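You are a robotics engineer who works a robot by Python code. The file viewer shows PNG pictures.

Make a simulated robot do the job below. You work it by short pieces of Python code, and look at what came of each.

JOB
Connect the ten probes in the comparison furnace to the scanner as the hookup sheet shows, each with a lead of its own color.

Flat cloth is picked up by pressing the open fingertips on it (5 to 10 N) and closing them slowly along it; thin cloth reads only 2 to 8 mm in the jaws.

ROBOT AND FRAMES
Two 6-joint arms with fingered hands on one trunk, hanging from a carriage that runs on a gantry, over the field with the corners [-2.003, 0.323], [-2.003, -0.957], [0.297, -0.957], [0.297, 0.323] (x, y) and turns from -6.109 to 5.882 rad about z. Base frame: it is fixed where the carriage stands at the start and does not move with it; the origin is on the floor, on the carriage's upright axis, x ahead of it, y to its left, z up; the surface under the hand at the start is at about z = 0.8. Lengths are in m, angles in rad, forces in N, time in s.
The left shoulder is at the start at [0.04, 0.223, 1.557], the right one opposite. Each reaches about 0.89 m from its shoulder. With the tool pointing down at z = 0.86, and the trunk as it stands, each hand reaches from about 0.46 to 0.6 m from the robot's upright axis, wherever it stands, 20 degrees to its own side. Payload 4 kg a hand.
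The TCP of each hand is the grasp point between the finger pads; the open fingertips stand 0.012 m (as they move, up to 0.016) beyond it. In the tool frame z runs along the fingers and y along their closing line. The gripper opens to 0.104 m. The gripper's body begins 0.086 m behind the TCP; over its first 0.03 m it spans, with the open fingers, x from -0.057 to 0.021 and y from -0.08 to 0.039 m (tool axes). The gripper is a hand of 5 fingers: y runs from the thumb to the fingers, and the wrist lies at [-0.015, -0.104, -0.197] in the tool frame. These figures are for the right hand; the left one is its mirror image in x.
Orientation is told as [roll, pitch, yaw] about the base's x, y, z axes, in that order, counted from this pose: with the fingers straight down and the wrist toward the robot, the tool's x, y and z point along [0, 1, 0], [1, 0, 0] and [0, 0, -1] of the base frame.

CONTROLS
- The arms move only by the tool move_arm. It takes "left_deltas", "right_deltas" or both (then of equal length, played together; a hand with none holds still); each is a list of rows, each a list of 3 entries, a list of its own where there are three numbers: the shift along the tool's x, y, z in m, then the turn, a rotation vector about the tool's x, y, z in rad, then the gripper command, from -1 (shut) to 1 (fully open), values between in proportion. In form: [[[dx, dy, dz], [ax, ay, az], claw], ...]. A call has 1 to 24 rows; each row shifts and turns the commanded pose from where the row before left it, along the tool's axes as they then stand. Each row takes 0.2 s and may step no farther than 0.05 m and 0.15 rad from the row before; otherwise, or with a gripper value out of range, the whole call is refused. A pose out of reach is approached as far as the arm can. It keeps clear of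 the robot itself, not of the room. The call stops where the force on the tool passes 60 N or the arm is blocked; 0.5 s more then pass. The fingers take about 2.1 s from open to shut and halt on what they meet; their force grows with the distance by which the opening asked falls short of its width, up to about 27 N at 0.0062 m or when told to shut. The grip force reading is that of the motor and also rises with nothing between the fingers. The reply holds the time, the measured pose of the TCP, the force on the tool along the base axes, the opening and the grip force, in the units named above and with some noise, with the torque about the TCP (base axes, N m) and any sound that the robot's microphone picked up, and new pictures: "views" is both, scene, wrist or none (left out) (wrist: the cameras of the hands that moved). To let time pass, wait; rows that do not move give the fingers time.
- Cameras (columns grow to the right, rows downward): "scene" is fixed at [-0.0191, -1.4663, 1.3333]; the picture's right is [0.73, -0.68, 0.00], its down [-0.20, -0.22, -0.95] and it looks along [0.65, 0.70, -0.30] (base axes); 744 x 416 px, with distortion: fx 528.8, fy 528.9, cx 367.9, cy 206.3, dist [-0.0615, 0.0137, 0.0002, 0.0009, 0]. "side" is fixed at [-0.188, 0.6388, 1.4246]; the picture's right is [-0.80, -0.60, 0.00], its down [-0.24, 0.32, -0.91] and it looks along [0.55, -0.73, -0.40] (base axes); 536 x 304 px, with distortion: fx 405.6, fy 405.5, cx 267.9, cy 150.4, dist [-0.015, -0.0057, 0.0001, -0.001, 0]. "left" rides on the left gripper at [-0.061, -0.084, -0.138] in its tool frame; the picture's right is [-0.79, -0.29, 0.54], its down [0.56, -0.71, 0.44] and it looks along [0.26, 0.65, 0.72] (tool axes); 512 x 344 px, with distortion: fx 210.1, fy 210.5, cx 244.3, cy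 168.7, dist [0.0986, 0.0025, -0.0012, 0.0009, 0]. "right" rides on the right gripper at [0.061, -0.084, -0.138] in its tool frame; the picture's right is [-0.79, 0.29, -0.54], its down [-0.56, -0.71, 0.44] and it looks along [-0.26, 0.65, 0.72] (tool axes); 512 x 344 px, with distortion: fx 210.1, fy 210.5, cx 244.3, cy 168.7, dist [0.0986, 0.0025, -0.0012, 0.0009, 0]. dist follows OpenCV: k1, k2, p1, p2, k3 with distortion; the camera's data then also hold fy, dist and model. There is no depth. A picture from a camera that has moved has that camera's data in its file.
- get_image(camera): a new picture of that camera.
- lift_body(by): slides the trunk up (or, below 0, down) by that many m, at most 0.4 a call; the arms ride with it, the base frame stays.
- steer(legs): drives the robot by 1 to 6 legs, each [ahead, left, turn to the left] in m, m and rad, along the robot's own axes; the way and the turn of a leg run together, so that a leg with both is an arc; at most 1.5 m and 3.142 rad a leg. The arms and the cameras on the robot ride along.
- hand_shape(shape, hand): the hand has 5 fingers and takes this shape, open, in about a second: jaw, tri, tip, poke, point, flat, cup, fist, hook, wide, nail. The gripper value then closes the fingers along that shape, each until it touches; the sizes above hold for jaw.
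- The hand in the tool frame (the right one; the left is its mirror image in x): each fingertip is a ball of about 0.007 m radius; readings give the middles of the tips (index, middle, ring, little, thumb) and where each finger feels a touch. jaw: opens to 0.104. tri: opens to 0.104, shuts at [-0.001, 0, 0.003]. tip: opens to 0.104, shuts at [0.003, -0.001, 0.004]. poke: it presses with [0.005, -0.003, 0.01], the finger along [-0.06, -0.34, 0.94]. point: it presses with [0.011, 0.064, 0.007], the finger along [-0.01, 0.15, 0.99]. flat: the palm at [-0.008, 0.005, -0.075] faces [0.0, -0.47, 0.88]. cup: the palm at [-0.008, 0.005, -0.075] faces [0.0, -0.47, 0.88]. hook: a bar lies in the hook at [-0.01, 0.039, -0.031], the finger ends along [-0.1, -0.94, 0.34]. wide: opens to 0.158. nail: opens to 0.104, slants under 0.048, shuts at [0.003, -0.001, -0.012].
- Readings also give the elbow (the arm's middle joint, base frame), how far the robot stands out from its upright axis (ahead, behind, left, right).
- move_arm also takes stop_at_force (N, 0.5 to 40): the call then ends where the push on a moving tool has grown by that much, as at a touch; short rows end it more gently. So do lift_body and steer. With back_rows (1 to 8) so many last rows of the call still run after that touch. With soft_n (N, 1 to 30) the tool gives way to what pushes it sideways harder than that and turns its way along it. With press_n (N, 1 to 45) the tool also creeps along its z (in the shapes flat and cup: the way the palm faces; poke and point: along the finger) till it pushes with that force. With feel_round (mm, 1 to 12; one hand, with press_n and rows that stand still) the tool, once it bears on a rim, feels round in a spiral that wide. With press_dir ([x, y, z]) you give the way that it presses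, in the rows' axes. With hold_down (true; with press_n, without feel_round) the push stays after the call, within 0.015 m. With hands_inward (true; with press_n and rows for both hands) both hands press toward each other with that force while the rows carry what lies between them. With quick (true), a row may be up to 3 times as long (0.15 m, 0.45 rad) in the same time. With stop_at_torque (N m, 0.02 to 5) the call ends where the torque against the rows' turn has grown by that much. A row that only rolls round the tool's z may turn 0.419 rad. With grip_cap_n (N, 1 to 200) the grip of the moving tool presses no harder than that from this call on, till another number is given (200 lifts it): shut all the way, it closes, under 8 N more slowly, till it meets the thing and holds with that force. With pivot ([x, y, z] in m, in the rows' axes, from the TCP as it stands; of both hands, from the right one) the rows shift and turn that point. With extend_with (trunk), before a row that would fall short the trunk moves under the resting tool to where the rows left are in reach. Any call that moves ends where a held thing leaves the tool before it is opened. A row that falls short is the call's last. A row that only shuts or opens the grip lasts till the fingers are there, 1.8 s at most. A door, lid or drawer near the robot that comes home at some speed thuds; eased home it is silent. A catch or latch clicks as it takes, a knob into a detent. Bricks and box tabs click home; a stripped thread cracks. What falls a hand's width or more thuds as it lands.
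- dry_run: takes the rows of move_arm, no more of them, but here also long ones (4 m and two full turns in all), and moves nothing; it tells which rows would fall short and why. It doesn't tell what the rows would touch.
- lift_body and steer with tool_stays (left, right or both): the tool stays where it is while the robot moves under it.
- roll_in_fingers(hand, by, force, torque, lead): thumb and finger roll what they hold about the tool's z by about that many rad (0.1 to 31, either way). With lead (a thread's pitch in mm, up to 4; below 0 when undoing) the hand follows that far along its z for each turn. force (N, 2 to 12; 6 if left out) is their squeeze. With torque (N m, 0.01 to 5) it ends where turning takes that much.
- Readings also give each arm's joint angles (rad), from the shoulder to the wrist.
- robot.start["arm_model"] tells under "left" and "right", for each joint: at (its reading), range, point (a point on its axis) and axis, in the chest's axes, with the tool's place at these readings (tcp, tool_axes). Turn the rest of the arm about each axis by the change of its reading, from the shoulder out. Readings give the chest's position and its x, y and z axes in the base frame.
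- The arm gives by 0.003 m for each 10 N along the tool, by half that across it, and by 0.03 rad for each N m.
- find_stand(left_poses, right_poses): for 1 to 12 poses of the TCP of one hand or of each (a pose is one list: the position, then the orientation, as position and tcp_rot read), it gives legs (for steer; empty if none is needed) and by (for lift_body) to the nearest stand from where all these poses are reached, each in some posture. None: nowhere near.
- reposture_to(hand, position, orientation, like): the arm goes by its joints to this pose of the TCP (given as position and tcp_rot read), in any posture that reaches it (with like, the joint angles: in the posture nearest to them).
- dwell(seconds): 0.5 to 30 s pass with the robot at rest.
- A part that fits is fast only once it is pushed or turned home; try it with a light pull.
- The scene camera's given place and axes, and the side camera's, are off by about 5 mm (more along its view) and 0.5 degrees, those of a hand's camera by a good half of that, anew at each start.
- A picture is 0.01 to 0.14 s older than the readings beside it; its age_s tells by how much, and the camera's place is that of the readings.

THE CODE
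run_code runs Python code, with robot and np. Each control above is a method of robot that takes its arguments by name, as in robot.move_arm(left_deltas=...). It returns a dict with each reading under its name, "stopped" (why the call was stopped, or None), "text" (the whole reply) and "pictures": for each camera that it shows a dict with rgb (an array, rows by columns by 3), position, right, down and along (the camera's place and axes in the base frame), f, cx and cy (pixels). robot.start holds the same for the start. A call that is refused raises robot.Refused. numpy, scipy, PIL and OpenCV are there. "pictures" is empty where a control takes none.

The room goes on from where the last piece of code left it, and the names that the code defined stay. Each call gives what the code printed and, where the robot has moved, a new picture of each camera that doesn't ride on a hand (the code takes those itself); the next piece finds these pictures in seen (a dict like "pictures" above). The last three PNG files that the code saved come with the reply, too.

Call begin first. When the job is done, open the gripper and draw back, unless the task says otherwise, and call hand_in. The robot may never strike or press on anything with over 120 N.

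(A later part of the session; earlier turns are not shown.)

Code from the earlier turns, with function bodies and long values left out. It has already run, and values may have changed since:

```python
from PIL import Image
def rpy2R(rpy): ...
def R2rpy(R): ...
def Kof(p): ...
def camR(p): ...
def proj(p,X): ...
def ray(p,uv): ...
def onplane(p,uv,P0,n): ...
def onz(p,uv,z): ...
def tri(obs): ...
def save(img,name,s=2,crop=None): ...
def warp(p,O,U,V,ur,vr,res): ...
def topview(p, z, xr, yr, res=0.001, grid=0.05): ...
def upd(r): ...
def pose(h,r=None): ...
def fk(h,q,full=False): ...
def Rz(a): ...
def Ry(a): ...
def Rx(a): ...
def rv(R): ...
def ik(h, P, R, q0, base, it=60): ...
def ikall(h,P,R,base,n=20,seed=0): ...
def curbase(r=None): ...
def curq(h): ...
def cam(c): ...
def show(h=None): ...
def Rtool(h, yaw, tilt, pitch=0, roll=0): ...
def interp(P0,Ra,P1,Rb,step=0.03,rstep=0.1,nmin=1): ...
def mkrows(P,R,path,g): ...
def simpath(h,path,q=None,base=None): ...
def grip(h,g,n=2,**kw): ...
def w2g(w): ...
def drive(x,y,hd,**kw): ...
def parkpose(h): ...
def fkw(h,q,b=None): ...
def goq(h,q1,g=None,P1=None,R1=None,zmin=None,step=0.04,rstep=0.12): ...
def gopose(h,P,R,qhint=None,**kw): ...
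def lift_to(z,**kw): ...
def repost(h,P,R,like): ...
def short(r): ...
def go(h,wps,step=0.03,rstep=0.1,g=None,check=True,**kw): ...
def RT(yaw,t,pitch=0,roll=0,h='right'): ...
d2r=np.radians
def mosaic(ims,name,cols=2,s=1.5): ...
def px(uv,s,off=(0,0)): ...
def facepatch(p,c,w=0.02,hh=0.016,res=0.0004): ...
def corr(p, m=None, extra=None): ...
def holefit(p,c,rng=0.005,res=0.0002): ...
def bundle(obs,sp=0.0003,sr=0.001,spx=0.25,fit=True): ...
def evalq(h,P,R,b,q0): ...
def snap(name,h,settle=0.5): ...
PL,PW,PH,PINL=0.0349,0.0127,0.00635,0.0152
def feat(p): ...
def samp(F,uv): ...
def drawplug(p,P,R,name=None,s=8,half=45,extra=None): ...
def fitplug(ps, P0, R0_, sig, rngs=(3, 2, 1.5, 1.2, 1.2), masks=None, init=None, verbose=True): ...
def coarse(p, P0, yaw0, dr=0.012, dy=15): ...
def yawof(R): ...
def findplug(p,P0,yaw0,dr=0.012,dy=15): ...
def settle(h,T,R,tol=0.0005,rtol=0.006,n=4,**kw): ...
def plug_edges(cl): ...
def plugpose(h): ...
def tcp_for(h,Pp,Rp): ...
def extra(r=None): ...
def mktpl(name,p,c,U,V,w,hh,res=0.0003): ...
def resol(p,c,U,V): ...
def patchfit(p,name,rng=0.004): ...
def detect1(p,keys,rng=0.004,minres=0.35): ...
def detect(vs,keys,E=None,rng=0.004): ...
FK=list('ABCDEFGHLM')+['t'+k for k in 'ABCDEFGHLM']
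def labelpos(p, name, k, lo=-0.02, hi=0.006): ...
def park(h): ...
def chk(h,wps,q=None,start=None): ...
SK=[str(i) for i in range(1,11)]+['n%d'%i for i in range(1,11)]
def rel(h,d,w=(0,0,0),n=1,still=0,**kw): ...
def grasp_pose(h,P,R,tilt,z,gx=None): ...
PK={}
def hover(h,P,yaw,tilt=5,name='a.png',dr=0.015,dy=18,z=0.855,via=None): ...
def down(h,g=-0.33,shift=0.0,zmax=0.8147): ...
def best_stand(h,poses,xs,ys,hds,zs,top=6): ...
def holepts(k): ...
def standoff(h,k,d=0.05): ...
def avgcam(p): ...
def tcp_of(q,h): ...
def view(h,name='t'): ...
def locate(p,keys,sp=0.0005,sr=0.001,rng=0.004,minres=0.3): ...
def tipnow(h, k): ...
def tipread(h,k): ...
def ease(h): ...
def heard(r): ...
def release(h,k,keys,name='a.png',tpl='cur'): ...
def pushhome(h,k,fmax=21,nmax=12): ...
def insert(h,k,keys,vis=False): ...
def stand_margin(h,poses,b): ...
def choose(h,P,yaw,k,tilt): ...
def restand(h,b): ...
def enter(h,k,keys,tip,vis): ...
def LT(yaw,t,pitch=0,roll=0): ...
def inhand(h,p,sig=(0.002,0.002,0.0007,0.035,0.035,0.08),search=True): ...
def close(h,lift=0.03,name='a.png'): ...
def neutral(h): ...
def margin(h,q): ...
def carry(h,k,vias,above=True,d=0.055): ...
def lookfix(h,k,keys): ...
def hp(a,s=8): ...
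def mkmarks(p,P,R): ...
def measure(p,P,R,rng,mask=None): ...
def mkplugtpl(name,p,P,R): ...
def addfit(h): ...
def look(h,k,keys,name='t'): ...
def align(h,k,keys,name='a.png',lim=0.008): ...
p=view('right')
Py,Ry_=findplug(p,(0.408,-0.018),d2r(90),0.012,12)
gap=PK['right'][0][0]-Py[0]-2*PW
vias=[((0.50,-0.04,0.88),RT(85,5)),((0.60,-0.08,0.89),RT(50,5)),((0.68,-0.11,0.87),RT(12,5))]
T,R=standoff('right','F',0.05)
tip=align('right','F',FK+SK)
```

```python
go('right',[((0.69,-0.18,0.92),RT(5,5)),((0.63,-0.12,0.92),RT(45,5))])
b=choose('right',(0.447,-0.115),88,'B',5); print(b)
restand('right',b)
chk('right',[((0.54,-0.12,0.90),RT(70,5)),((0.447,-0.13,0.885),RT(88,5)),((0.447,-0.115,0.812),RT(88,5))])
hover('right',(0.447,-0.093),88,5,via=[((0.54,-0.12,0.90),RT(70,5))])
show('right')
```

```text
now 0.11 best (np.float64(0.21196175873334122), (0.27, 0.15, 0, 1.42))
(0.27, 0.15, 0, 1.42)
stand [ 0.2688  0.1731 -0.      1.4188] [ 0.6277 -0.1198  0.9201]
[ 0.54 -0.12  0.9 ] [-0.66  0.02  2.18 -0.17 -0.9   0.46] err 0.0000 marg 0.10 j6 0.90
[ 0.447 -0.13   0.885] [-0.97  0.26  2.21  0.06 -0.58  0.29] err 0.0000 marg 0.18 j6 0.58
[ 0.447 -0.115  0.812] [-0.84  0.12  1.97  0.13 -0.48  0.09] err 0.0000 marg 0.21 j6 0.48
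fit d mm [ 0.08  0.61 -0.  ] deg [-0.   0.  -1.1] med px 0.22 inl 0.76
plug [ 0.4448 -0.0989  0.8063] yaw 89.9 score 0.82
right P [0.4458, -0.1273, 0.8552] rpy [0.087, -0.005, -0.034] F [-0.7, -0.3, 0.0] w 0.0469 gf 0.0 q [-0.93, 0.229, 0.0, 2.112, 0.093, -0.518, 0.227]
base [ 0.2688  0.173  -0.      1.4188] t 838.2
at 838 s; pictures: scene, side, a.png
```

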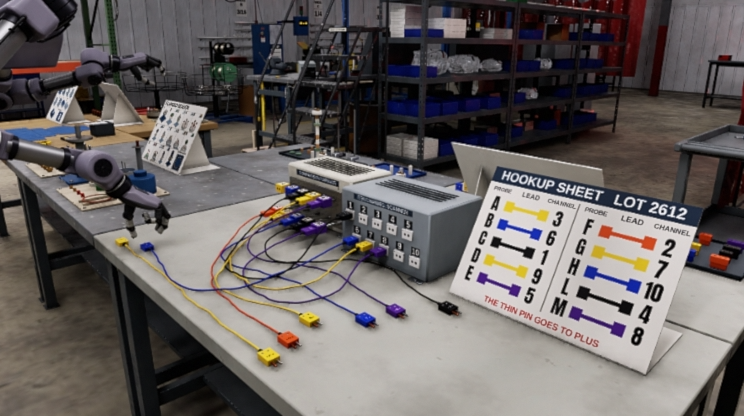

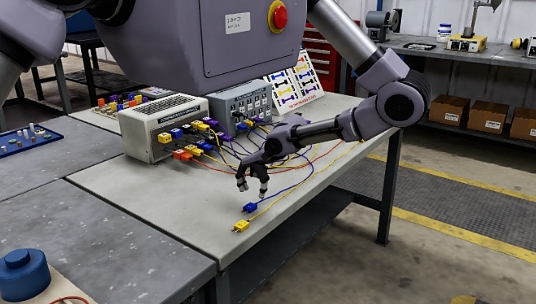

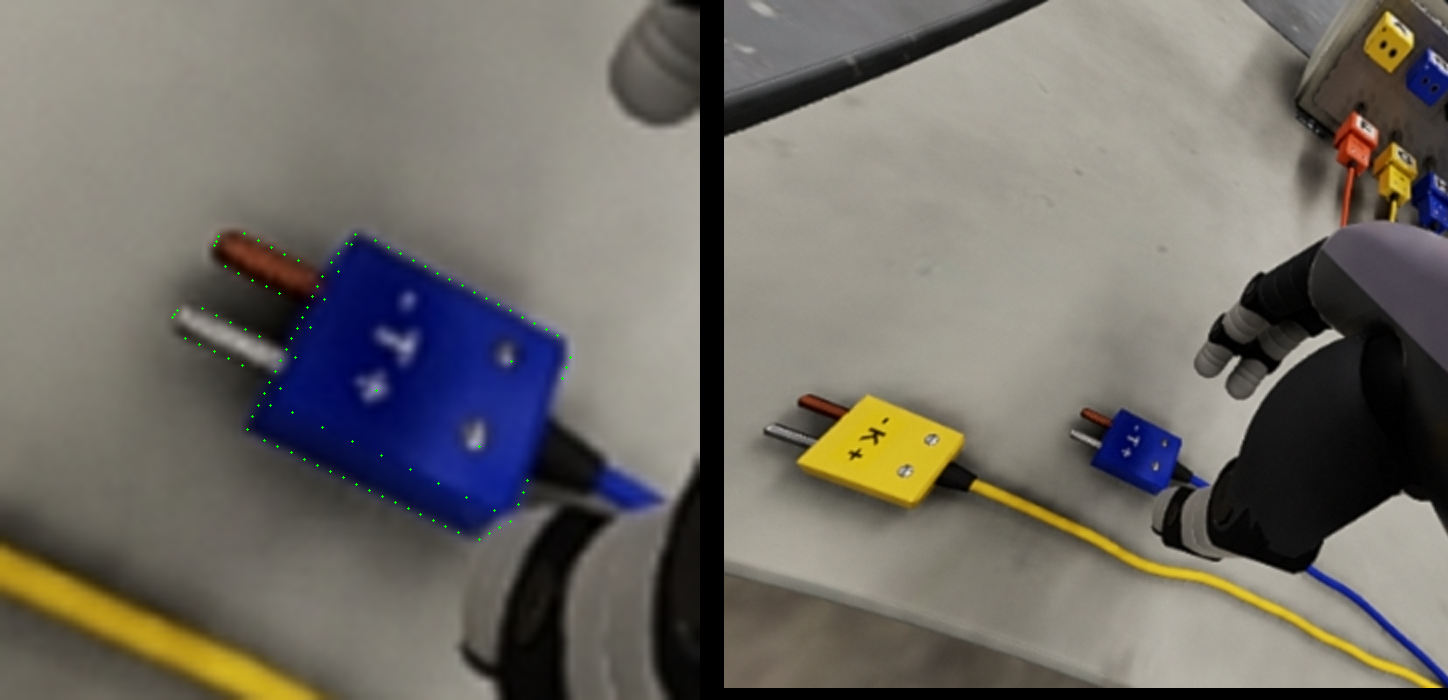

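```python
down('right'); close('right',name='b.png')
vias=[((0.48,-0.13,0.88),RT(85,5)),((0.60,-0.15,0.91),RT(50,5)),((0.70,-0.155,0.92),RT(12,5))]
T,R=standoff('right','B',0.055)
chk('right',vias+[(T+[0,0.05,0.003],R),(T,R),(T+[0.07,0,0],R)])
```

```text
fit d mm [ 0.46  0.08 -0.  ] deg [-0.   0.   0.3] med px 0.19 inl 0.73
plug [ 0.4456 -0.1005  0.8063] yaw 90.2 score 0.55
STOPPED: stopped in row 6 (right hand): the force on the tool changed by as much as was asked; the commanded pose now lies on the row's line, as far along as the tool got
down z 0.8140 F [0.12, -0.46, 2.19] touch [None, [-0.0142, 0.0222, 0.0119], None, None, None]
fit d mm [ 0.2   0.15 -0.  ] deg [0.  0.  0.7] med px 0.22 inl 0.73
plug [ 0.4463 -0.0993  0.8063] yaw 90.9 score 0.52
plug in tool [18.5 -1.8  9.3]
closed w 0.0195 gf 27.4 z 0.8130 F [-0.46, -0.08, 1.09] touch [[0.0073, 0.0137, 0.0024], [-0.0098, 0.0137, 0.0037], None, None, [-0.0004, -0.0121, 0.0027]]
fit d mm [-1.15  0.29 -0.01] deg [ 0.2  0.1 -3.5] med px 0.30 inl 0.69
tips in tool mm [33.61  2.22  9.67] copper a* 23
fit d mm [-0.1   0.2  -0.12] deg [ 0.2  0.2 -0. ] med px 0.13 inl 0.85
tips in tool mm [33.5   2.32  9.87] copper a* 21
F [-0.25, -0.33, 0.03] w 0.0194
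[ 0.48 -0.13  0.88] [-0.86  0.22  2.18  0.05 -0.67  0.3 ] err 0.0000 marg 0.26 j6 0.58
[ 0.6  -0.15  0.91] [-0.44 -0.    2.07 -0.39 -1.09  0.81] err 0.0000 marg 0.25 j6 0.70
[ 0.7   -0.155  0.92 ] [ 0.01 -0.12  1.67 -0.74 -1.45  1.38] err 0.0000 marg 0.13 j6 1.12
[ 0.7474 -0.1633  0.9141] [ 0.18 -0.1   1.43 -0.74 -1.51  1.57] err 0.0000 marg 0.14 j6 1.47
[ 0.7474 -0.2133  0.9111] [ 0.18  0.02  1.43 -0.62 -1.49  1.56] err 0.0000 marg 0.19 j6 1.49
[ 0.8174 -0.2133  0.9111] [ 0.4   0.02  1.12 -0.64 -1.42  1.61] err 0.0000 marg 0.27 j6 1.42
at 847 s; pictures: scene, side, b.png
```

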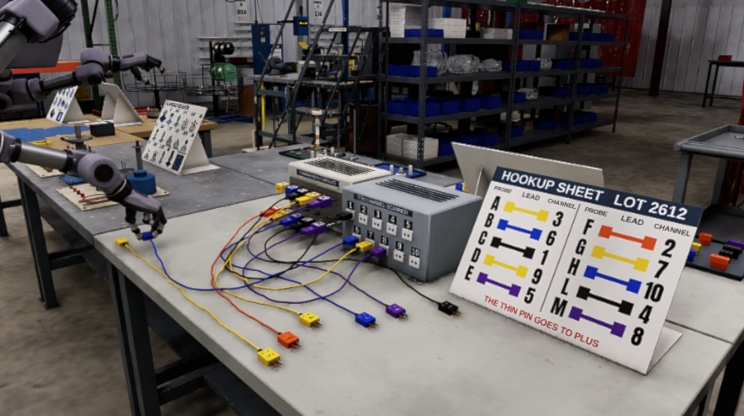

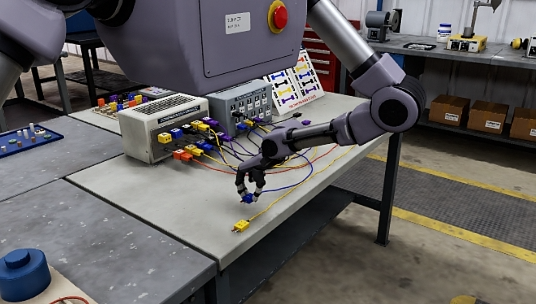

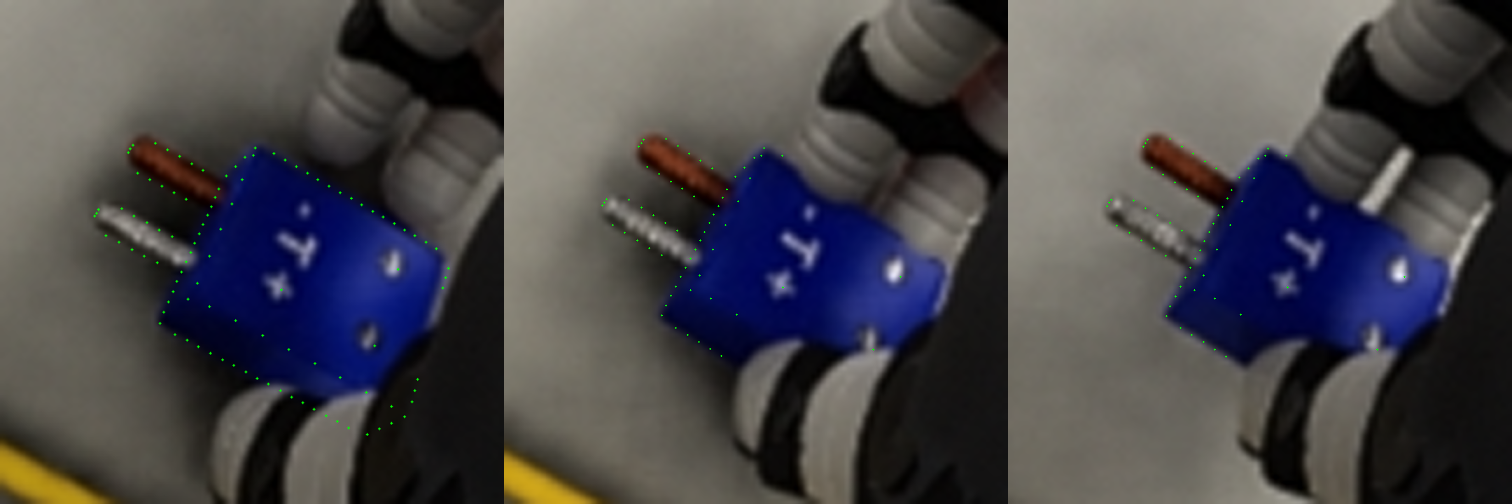

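```python
carry('right','B',vias,above=False,d=0.055)
tip=align('right','B',FK+SK)
```

```text
locate ['A', 'tB', 'tC', 'tD', 'tE', 'tF', 'tG'] shift [-0.5 -0.1  0.4] res 0.21
fit d mm [-0.11  0.13 -0.14] deg [0.1 0.4 0.2] med px 0.16 inl 0.79
tips in tool mm [33.48  2.25 10.03] copper a* 23
tip-hole mm [-55.89  -0.37  -1.16] deg [-0.   0.1 -0.1] F [0.04, 0.53, -0.66] dev 0.1
locate ['tB', 'tC', 'tD', 'tE', 'tF', 'tG'] shift [-0.1 -0.5  0.3] res 0.07
fit d mm [ 0.18  0.59 -0.07] deg [ 0.   0.2 -0.8] med px 0.12 inl 0.87
tips in tool mm [33.78  2.36  9.86] copper a* 23
tip-hole mm [-28.89  -0.24   1.33] deg [-0.1  0.1 -0.5] F [0.14, -0.07, -0.31] dev 0.2
at 856 s; pictures: scene, side, a.png
```

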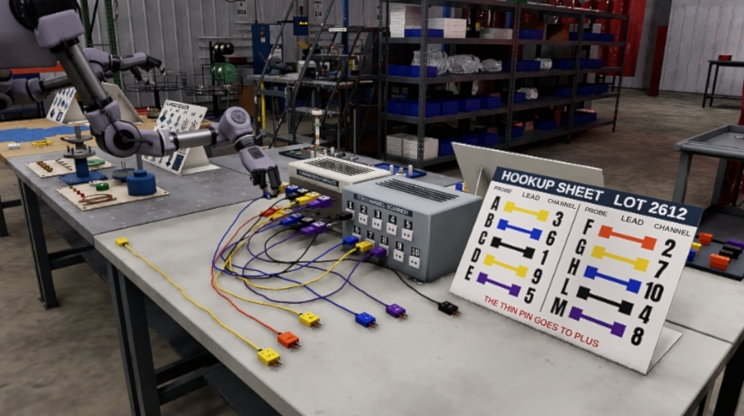

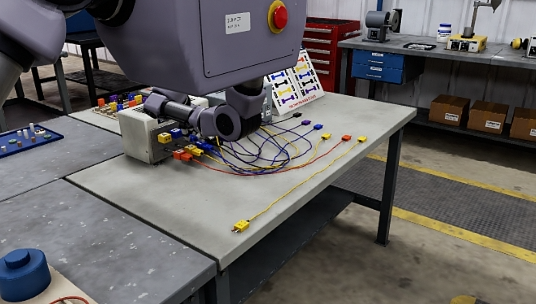

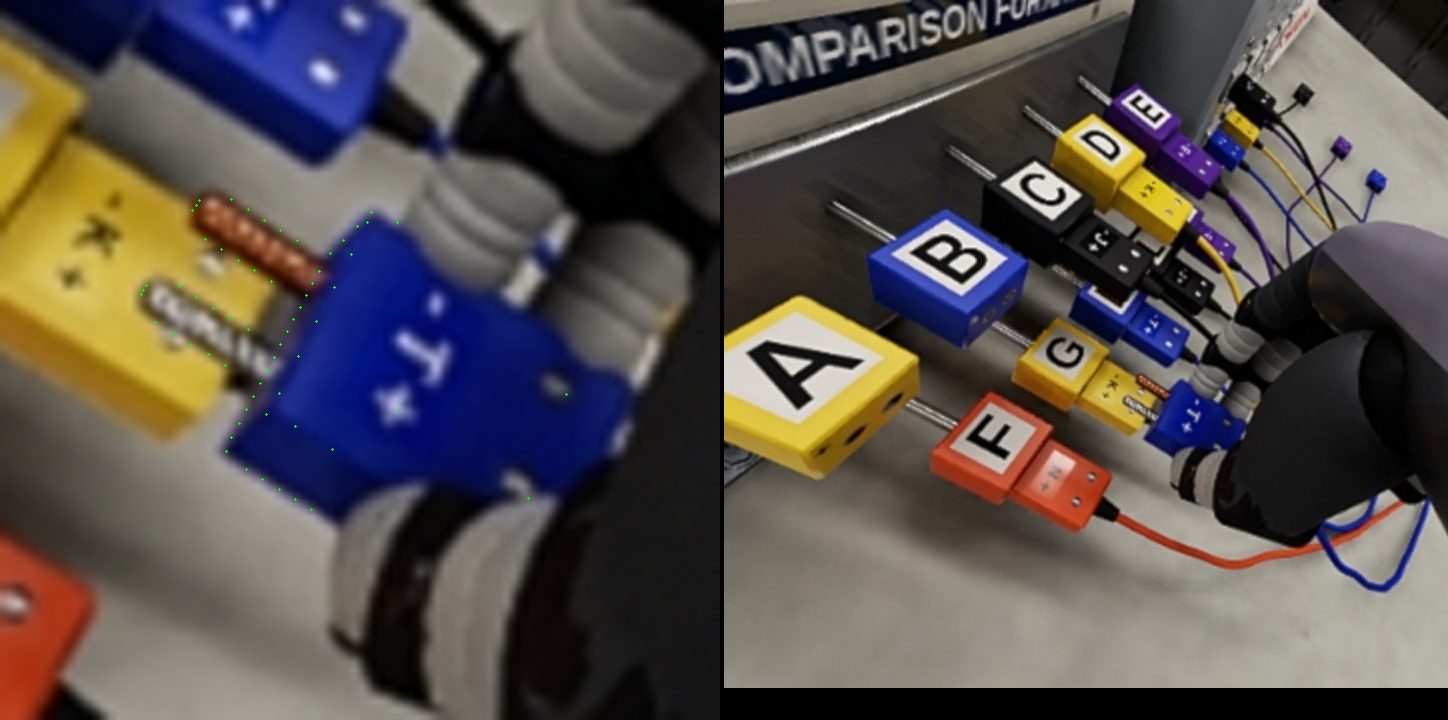

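```python
enter('right','B',FK,tip,True); pushhome('right','B'); release('right','B',FK+SK)
```

```text
locate ['tB', 'tC', 'tD', 'tE', 'tF'] shift [-0.  -0.1 -0.6] res 0.13
  tip(seen) [-4.4  0.4  0.3] F [0.06, -0.11, -0.27]
locate ['tB', 'tC', 'tD', 'tE', 'tF'] shift [ 0.  -0.3  0. ] res 0.11
  tip(seen) [ 4.6 -0.7 -0.6] F [-2.91, -0.66, -0.4]
  push [ 8.8 -0.8 -0.2] F [-3.3 -0.1  0.4] 
  push [ 9.   0.2 -0.4] F [-4.9  0.6  0.7] 
  push [11.  -0.1 -0.4] F [-9.6  0.2  1.9] 
  push [12.9 -0.5  0.5] F [-12.2   0.3   2.2] 
  push [16.5 -0.4  0.3] F [-9.9 -0.2  0.4] snap
  push [16.5 -1.7 -0.2] F [-13.8  -0.9  -0.3] 
  eased F [-2.58, -0.65, -3.51]
locate ['A', 'tB', 'tC', 'tD', 'tE', 'tF'] shift [-0.2  0.  -0.7] res 0.14
AFTER RELEASE B gap 0.0 side 0.2 sc 0.87
at 877 s; pictures: scene, side, a.png
```

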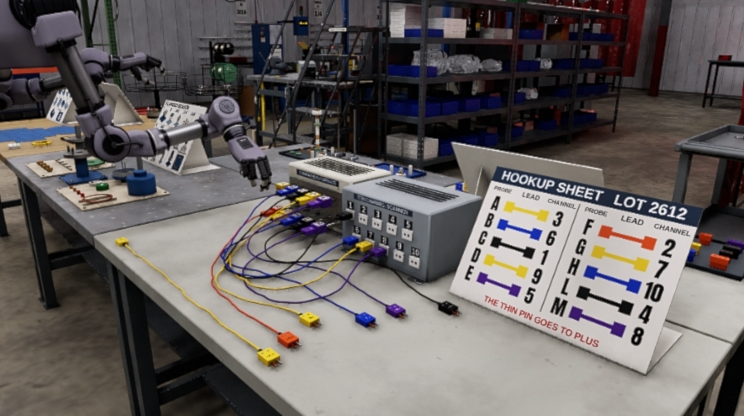

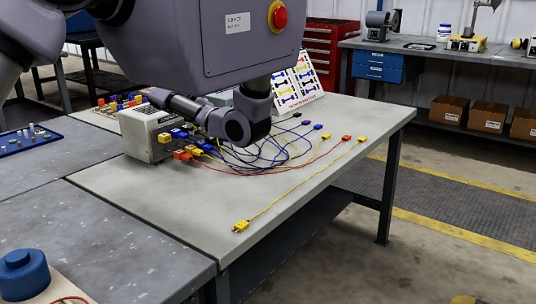

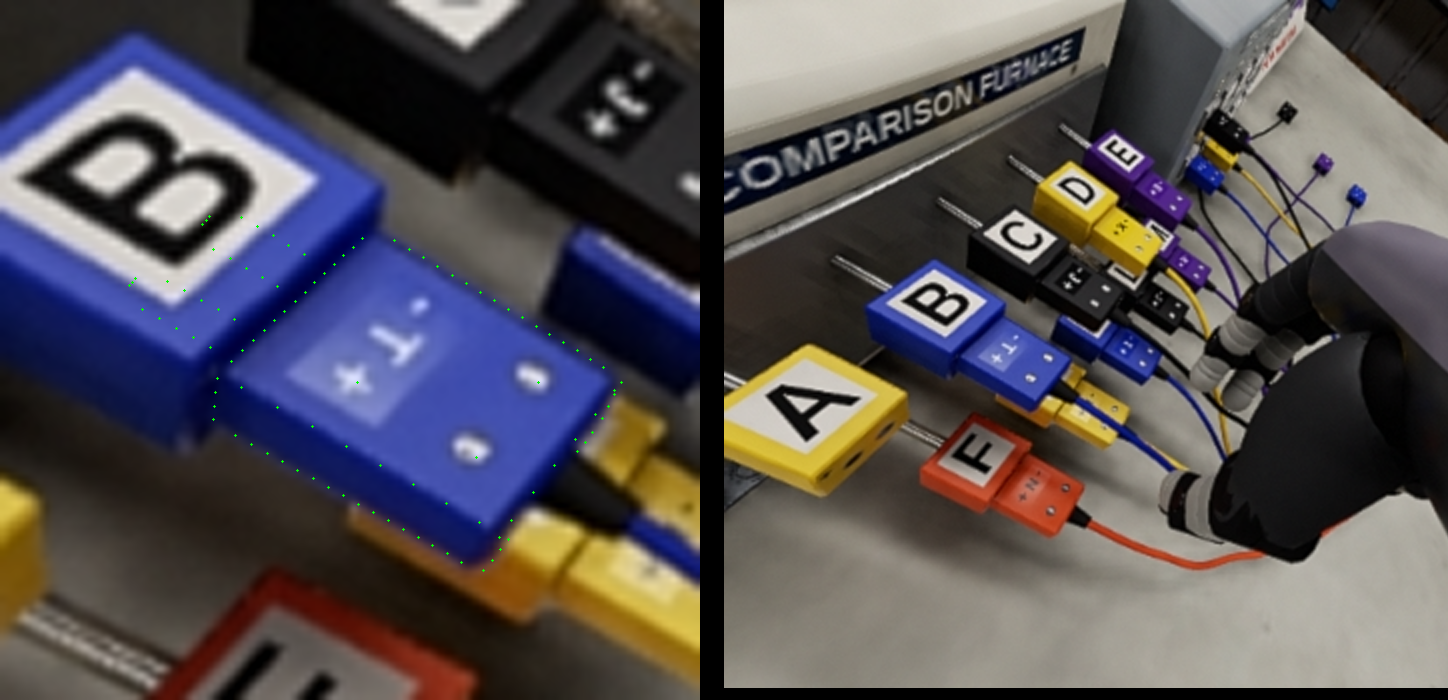

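```python
go('right',[((0.71,-0.20,0.955),RT(3,5)),((0.65,-0.14,0.93),RT(40,5))])
b=choose('right',(0.407,-0.037),90,'A',5); print(b)
```

```text
now 0.01 best (np.float64(0.1627343635411962), (0.24, 0.25, 0, 1.42))
(0.24, 0.25, 0, 1.42)
at 879 s; pictures: scene, side
```

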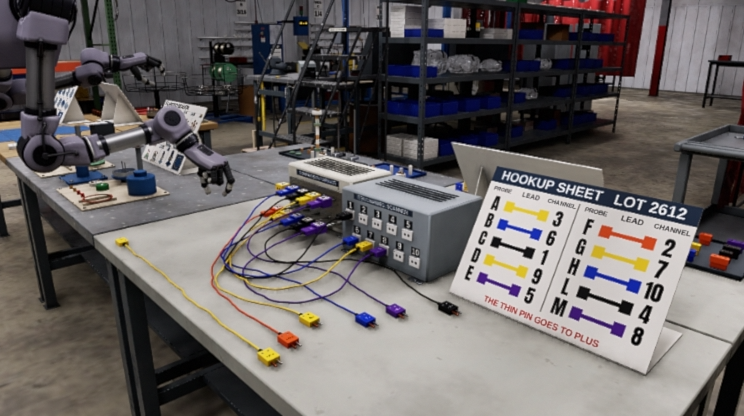

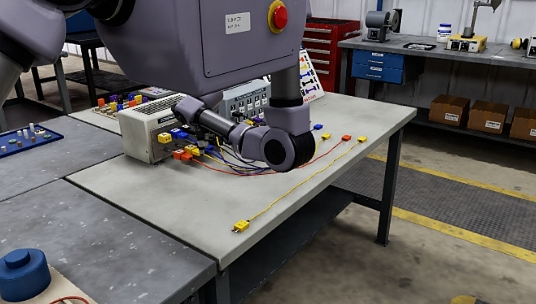

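```python
restand('right',b)
chk('right',[((0.53,-0.09,0.90),RT(70,5)),((0.407,-0.052,0.885),RT(90,5)),((0.407,-0.037,0.812),RT(90,5)),((0.82,-0.164,0.911),RT(0,5))])
hover('right',(0.407,-0.017),90,5,via=[((0.53,-0.09,0.90),RT(70,5))])
show('right')
```

```text
stand [ 0.239   0.256  -0.      1.4182] [ 0.6486 -0.1431  0.9294]
[ 0.53 -0.09  0.9 ] [-0.63  0.29  2.13 -0.07 -0.89  0.65] err 0.0000 marg 0.38 j6 0.89
[ 0.407 -0.052  0.885] [-1.01  0.31  2.21  0.08 -0.54  0.3 ] err 0.0000 marg 0.14 j6 0.54
[ 0.407 -0.037  0.812] [-0.87  0.16  1.98  0.18 -0.45  0.05] err 0.0000 marg 0.18 j6 0.45
[ 0.82  -0.164  0.911] [ 0.55  0.08  0.88 -0.59 -1.36  1.67] err 0.0000 marg 0.31 j6 0.48
fit d mm [-0.39  0.48 -0.  ] deg [-0.   0.   0.2] med px 0.12 inl 0.86
plug [ 0.4055 -0.0174  0.8063] yaw 90.2 score 0.80
right P [0.407, -0.0531, 0.8549] rpy [0.088, 0.0, -0.002] F [-0.8, 0.2, -0.3] w 0.0467 gf 0.0 q [-0.953, 0.244, 0.0, 2.121, 0.124, -0.51, 0.19]
base [ 0.239   0.2561 -0.      1.4182] t 885.3
at 885 s; pictures: scene, side, a.png
```

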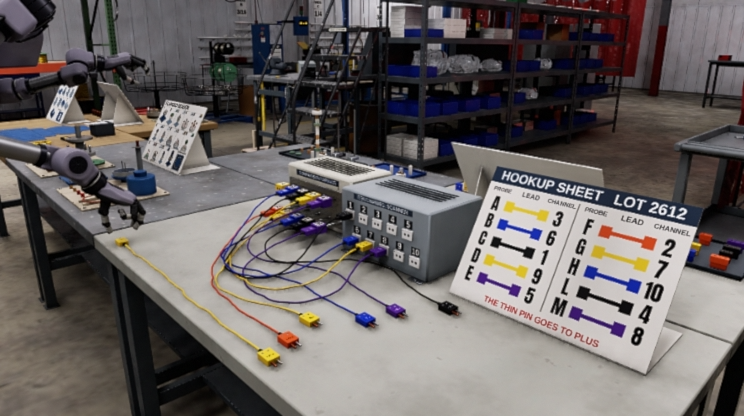

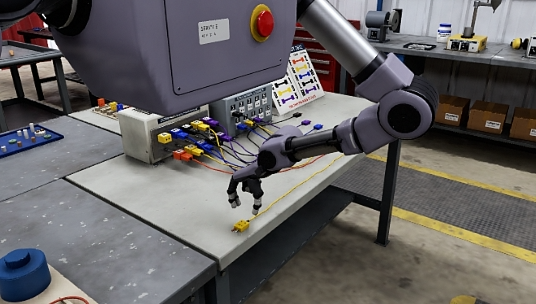

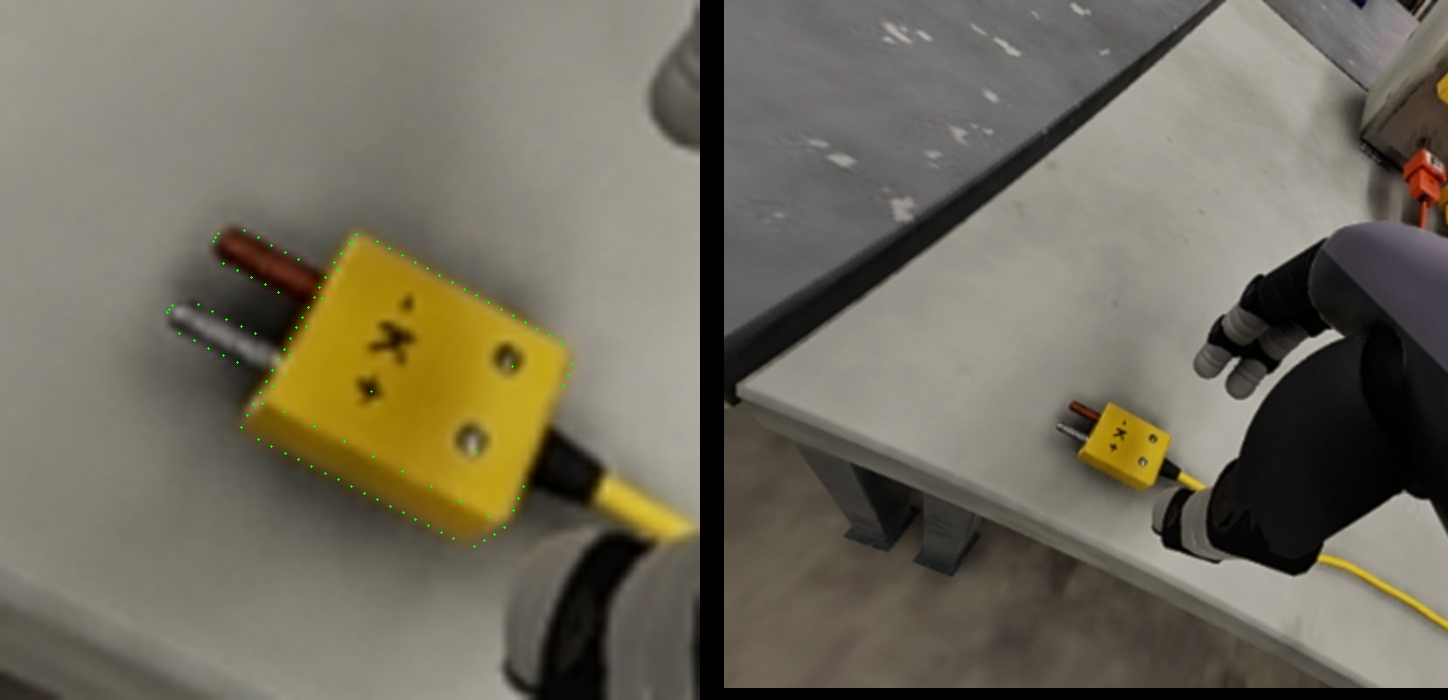

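```python
down('right'); close('right',name='b.png')
vias=[((0.46,-0.07,0.88),RT(85,5)),((0.59,-0.11,0.91),RT(50,5)),((0.69,-0.12,0.92),RT(12,5))]
T,R=standoff('right','A',0.055)
chk('right',vias+[(T+[0,0.05,0.003],R),(T,R),(T+[0.07,0,0],R)])
r=go('right',vias+[(T+[-0.005,0.03,0.003],R),(T,R)],step=0.018,rstep=0.08); assert not r['stopped']
tip=align('right','A',FK+SK)
```

```text
fit d mm [ 0.5  -0.03 -0.  ] deg [ 0.   0.  -0.4] med px 0.26 inl 0.75
plug [ 0.4056 -0.0169  0.8063] yaw 89.8 score 0.49
STOPPED: stopped in row 8 (right hand): the force on the tool changed by as much as was asked; the commanded pose now lies on the row's line, as far along as the tool got
down z 0.8134 F [-0.65, 0.02, 1.84] touch [None, [-0.0143, 0.0218, 0.0114], None, None, None]
fit d mm [1.22 0.72 0.  ] deg [-0.   0.   0.2] med px 0.21 inl 0.73
plug [ 0.4068 -0.0167  0.8064] yaw 90.0 score 0.57
plug in tool [18.8 -0.4  8.8]
closed w 0.0179 gf 27.4 z 0.8123 F [-0.1, 0.17, 0.92] touch [[0.0075, 0.0126, 0.0044], [-0.0102, 0.0121, 0.0043], None, None, [0.0003, -0.0145, 0.0023]]
fit d mm [-0.33  0.66  0.01] deg [-0.  -0.1 -1.4] med px 0.46 inl 0.60
tips in tool mm [33.68 -0.97  9.36] copper a* 22
fit d mm [ 0.05  0.41 -0.05] deg [0.1 0.2 2.3] med px 0.11 inl 0.84
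tips in tool mm [33.73 -2.08  9.55] copper a* 21
F [-0.18, -0.27, -0.06] w 0.0178
[ 0.46 -0.07  0.88] [-0.85  0.34  2.15  0.06 -0.64  0.41] err 0.0000 marg 0.24 j6 0.54
[ 0.59 -0.11  0.91] [-0.4   0.19  2.02 -0.26 -1.12  0.9 ] err 0.0000 marg 0.34 j6 0.68
[ 0.69 -0.12  0.92] [ 0.06  0.02  1.62 -0.6  -1.46  1.39] err 0.0000 marg 0.27 j6 1.15
[ 0.7475 -0.1154  0.9139] [ 0.29 -0.01  1.29 -0.66 -1.52  1.63] err 0.0000 marg 0.24 j6 1.48
[ 0.7475 -0.1654  0.9109] [ 0.3   0.09  1.26 -0.56 -1.49  1.62] err 0.0000 marg 0.27 j6 1.49
[ 0.8175 -0.1654  0.9109] [ 0.54  0.08  0.89 -0.59 -1.37  1.68] err 0.0000 marg 0.33 j6 1.37
locate ['A', 'tB', 'tC', 'tD', 'tE', 'tF'] shift [0.  0.3 0.2] res 0.11
fit d mm [ 0.07  0.61 -0.09] deg [0.1 0.2 2.2] med px 0.16 inl 0.86
tips in tool mm [33.76 -2.21  9.55] copper a* 22
tip-hole mm [-56.12  -1.55   0.41] deg [ 0.   0.1 -0. ] F [0.08, 0.04, -0.18] dev 0.1
locate ['tB', 'tC', 'tD', 'tE', 'tF'] shift [-0.4  1.   0. ] res 0.08
fit d mm [0.09 0.67 0.05] deg [0.1 0.2 2.2] med px 0.28 inl 0.68
tips in tool mm [33.79 -2.29  9.41] copper a* 22
tip-hole mm [-29.79   0.27   0.96] deg [ 0.   0.1 -0.1] F [0.26, 0.21, 0.02] dev 0.2
at 904 s; pictures: scene, side, b.png, a.png
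```

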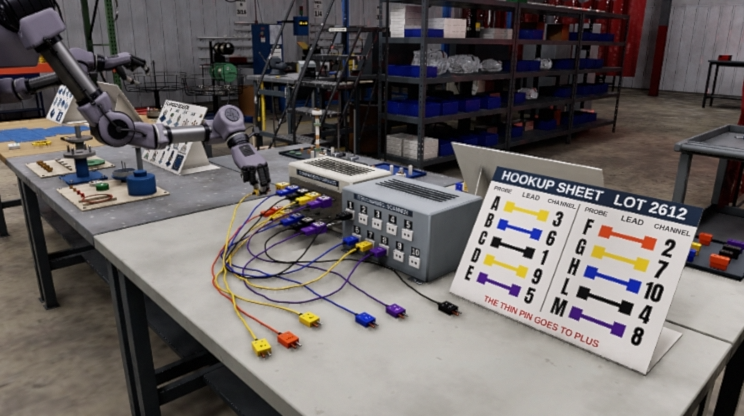

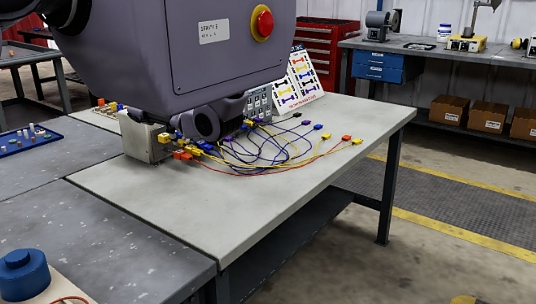

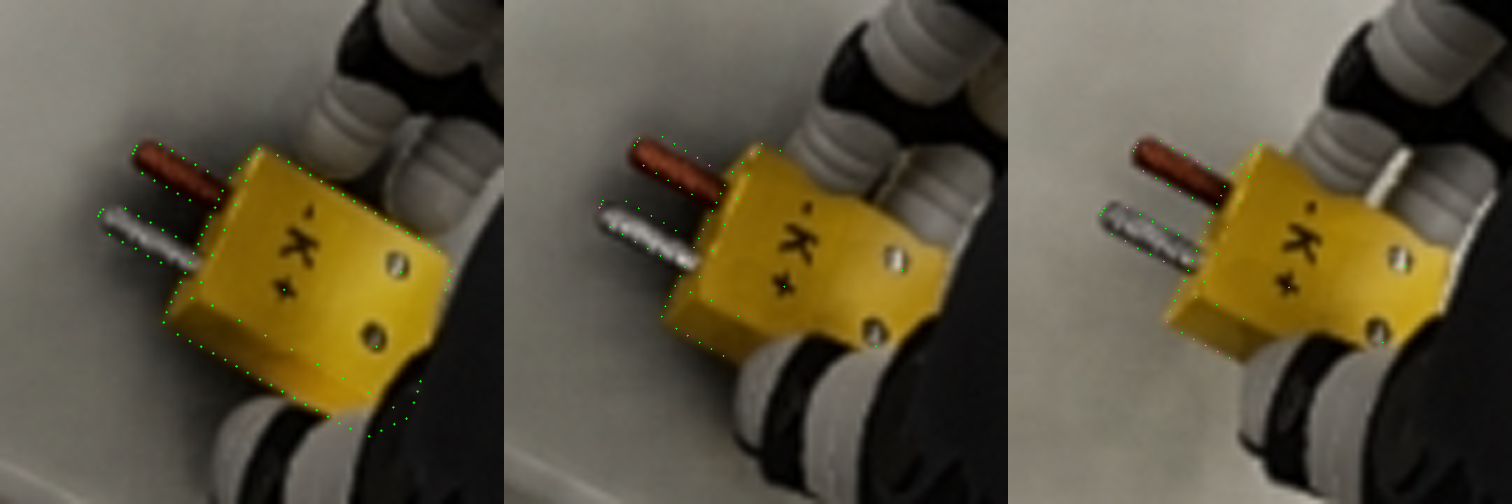

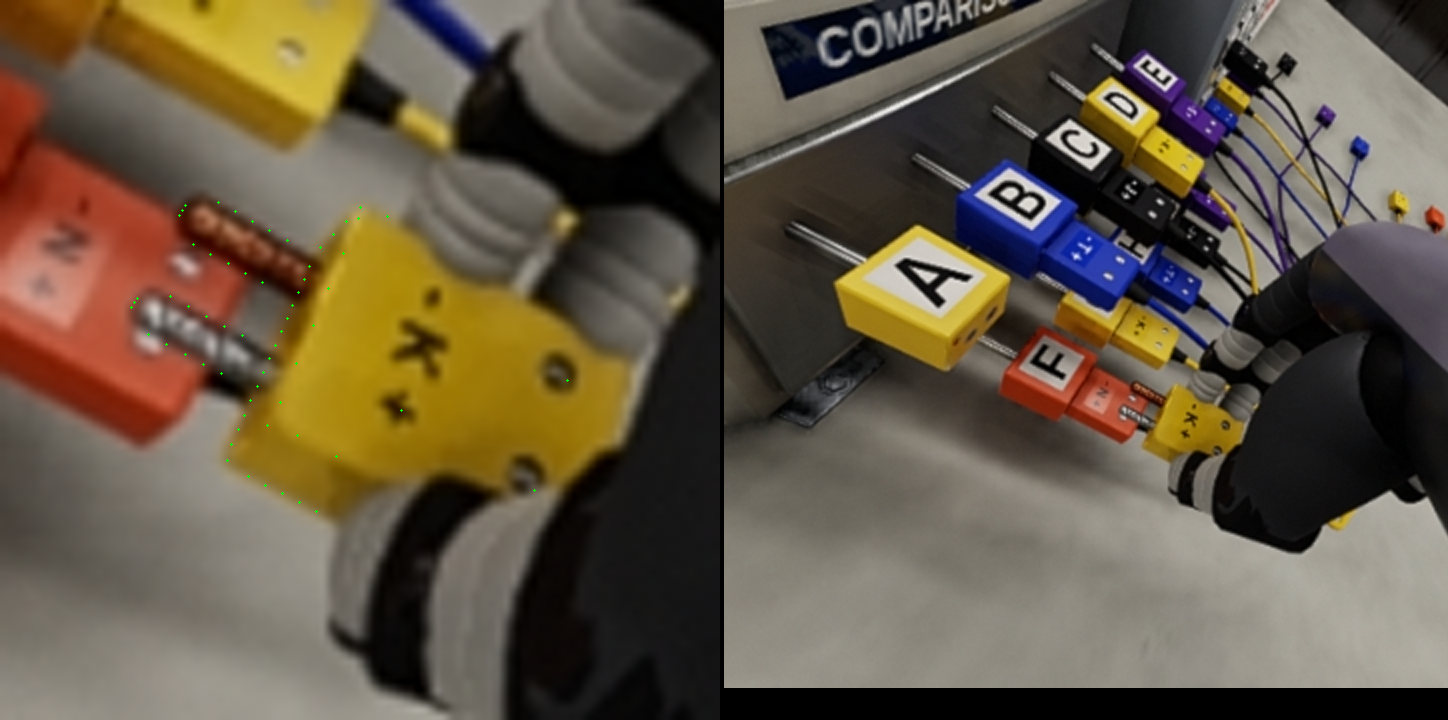

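```python
enter('right','A',FK,tip,True); pushhome('right','A'); release('right','A',FK+SK)
```

```text
locate ['tB', 'tC', 'tD', 'tE'] shift [ 0.1  0.1 -0.1] res 0.04
  tip(seen) [-5.1 -0.   0.7] F [0.01, 0.01, -0.38]
locate ['tB', 'tC', 'tD', 'tE'] shift [-0.   0.3  0.4] res 0.09
  tip(seen) [-3.9 -0.4 -1.1] F [-0.17, -0.17, -0.39]
locate ['tB', 'tC', 'tD', 'tE'] shift [0.  0.3 0.4] res 0.08
  tip(seen) [-4.  -0.4 -1.1] F [0.14, 0.18, -0.25]
locate ['tB', 'tC', 'tD', 'tE'] shift [ 0.1 -0.4  0.3] res 0.03
  tip(seen) [ 5.  -0.1 -0.5] F [-4.07, -1.01, 0.15]
  push [ 7.4 -0.7 -0.4] F [-3.5 -0.7  0.1] 
  push [ 9.7 -1.1 -1.3] F [-5.9  0.7  1.2] 
  push [10.3 -0.4  0.7] F [-8.9 -0.1  0.7] 
  push [12.1 -0.8  0.5] F [-11.9   0.6   1.8] 
  push [16.9 -0.2  0.5] F [-9.8  0.6  0.6] snap
  push [16.5 -1.7 -0.6] F [-13.9   1.1   2.3] 
  eased F [-2.65, -0.54, -2.76]
locate ['tB', 'tC', 'tD', 'tE'] shift [ 0.2 -0.2 -0. ] res 0.07
AFTER RELEASE A gap 0.0 side 0.2 sc 0.85
at 927 s; pictures: scene, side, a.png
```

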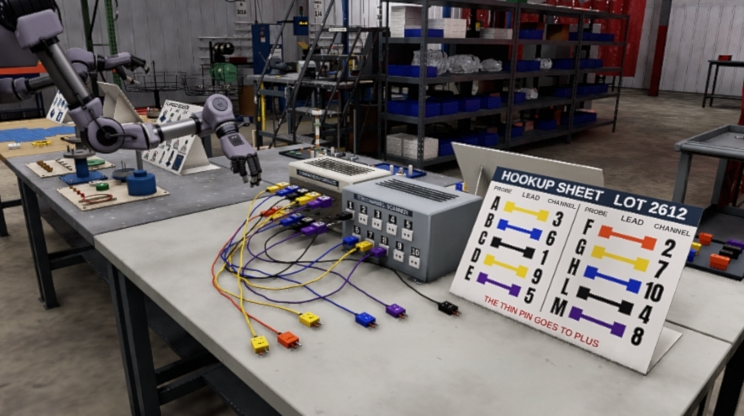

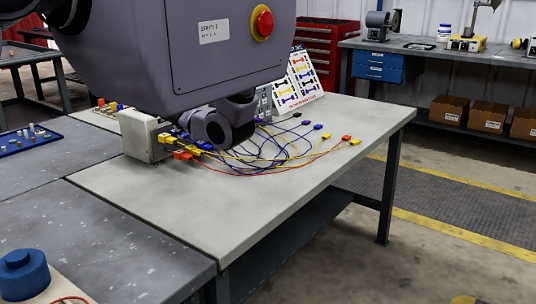

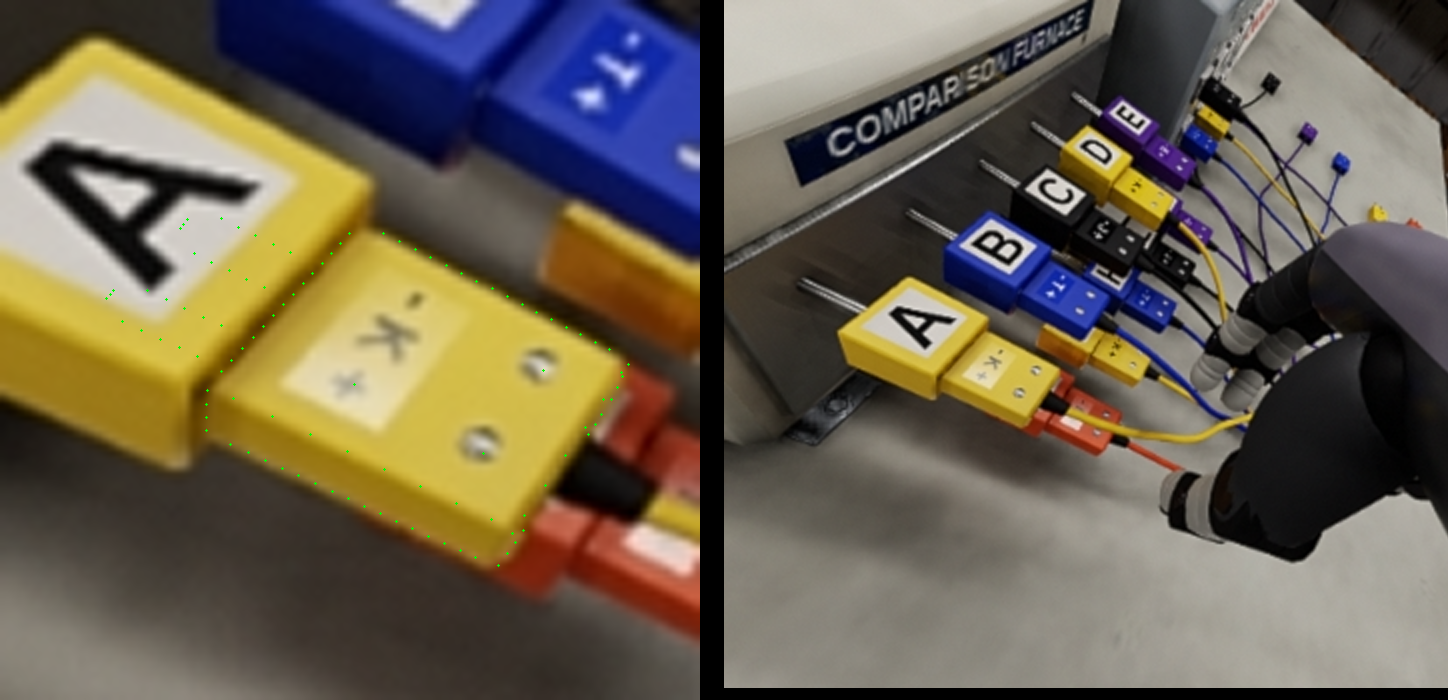

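```python
go('right',[((0.72,-0.165,0.98),RT(3,5)),((0.70,-0.20,1.02),RT(10,20))])
show('right')
b=topview(cam('scene'),0.806,(0.3,0.9),(-1.0,0.15))
Image.fromarray(b).save('a.png')
s=cam('scene'); save(s,'b.png',4,(190,170,480,380))
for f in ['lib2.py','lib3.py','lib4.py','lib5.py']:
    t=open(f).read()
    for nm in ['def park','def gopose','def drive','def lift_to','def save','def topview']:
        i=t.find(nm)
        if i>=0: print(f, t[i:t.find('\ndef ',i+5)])
```

```text
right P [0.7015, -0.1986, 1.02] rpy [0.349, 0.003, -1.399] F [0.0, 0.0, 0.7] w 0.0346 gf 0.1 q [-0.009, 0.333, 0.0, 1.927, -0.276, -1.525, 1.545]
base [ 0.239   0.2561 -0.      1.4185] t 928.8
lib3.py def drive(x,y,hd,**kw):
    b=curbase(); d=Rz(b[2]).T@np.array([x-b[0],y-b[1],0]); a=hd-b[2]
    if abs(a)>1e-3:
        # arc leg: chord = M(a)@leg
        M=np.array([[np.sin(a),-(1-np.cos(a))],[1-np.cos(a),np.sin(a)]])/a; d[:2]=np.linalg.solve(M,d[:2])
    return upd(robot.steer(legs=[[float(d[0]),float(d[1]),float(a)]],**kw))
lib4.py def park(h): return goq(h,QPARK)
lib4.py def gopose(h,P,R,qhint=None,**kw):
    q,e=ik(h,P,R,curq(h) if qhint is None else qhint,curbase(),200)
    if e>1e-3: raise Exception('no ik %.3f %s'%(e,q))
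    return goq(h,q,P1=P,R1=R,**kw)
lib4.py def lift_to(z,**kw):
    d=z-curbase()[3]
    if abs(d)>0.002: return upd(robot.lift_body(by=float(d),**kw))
at 929 s; pictures: scene, side, a.png, b.png
```

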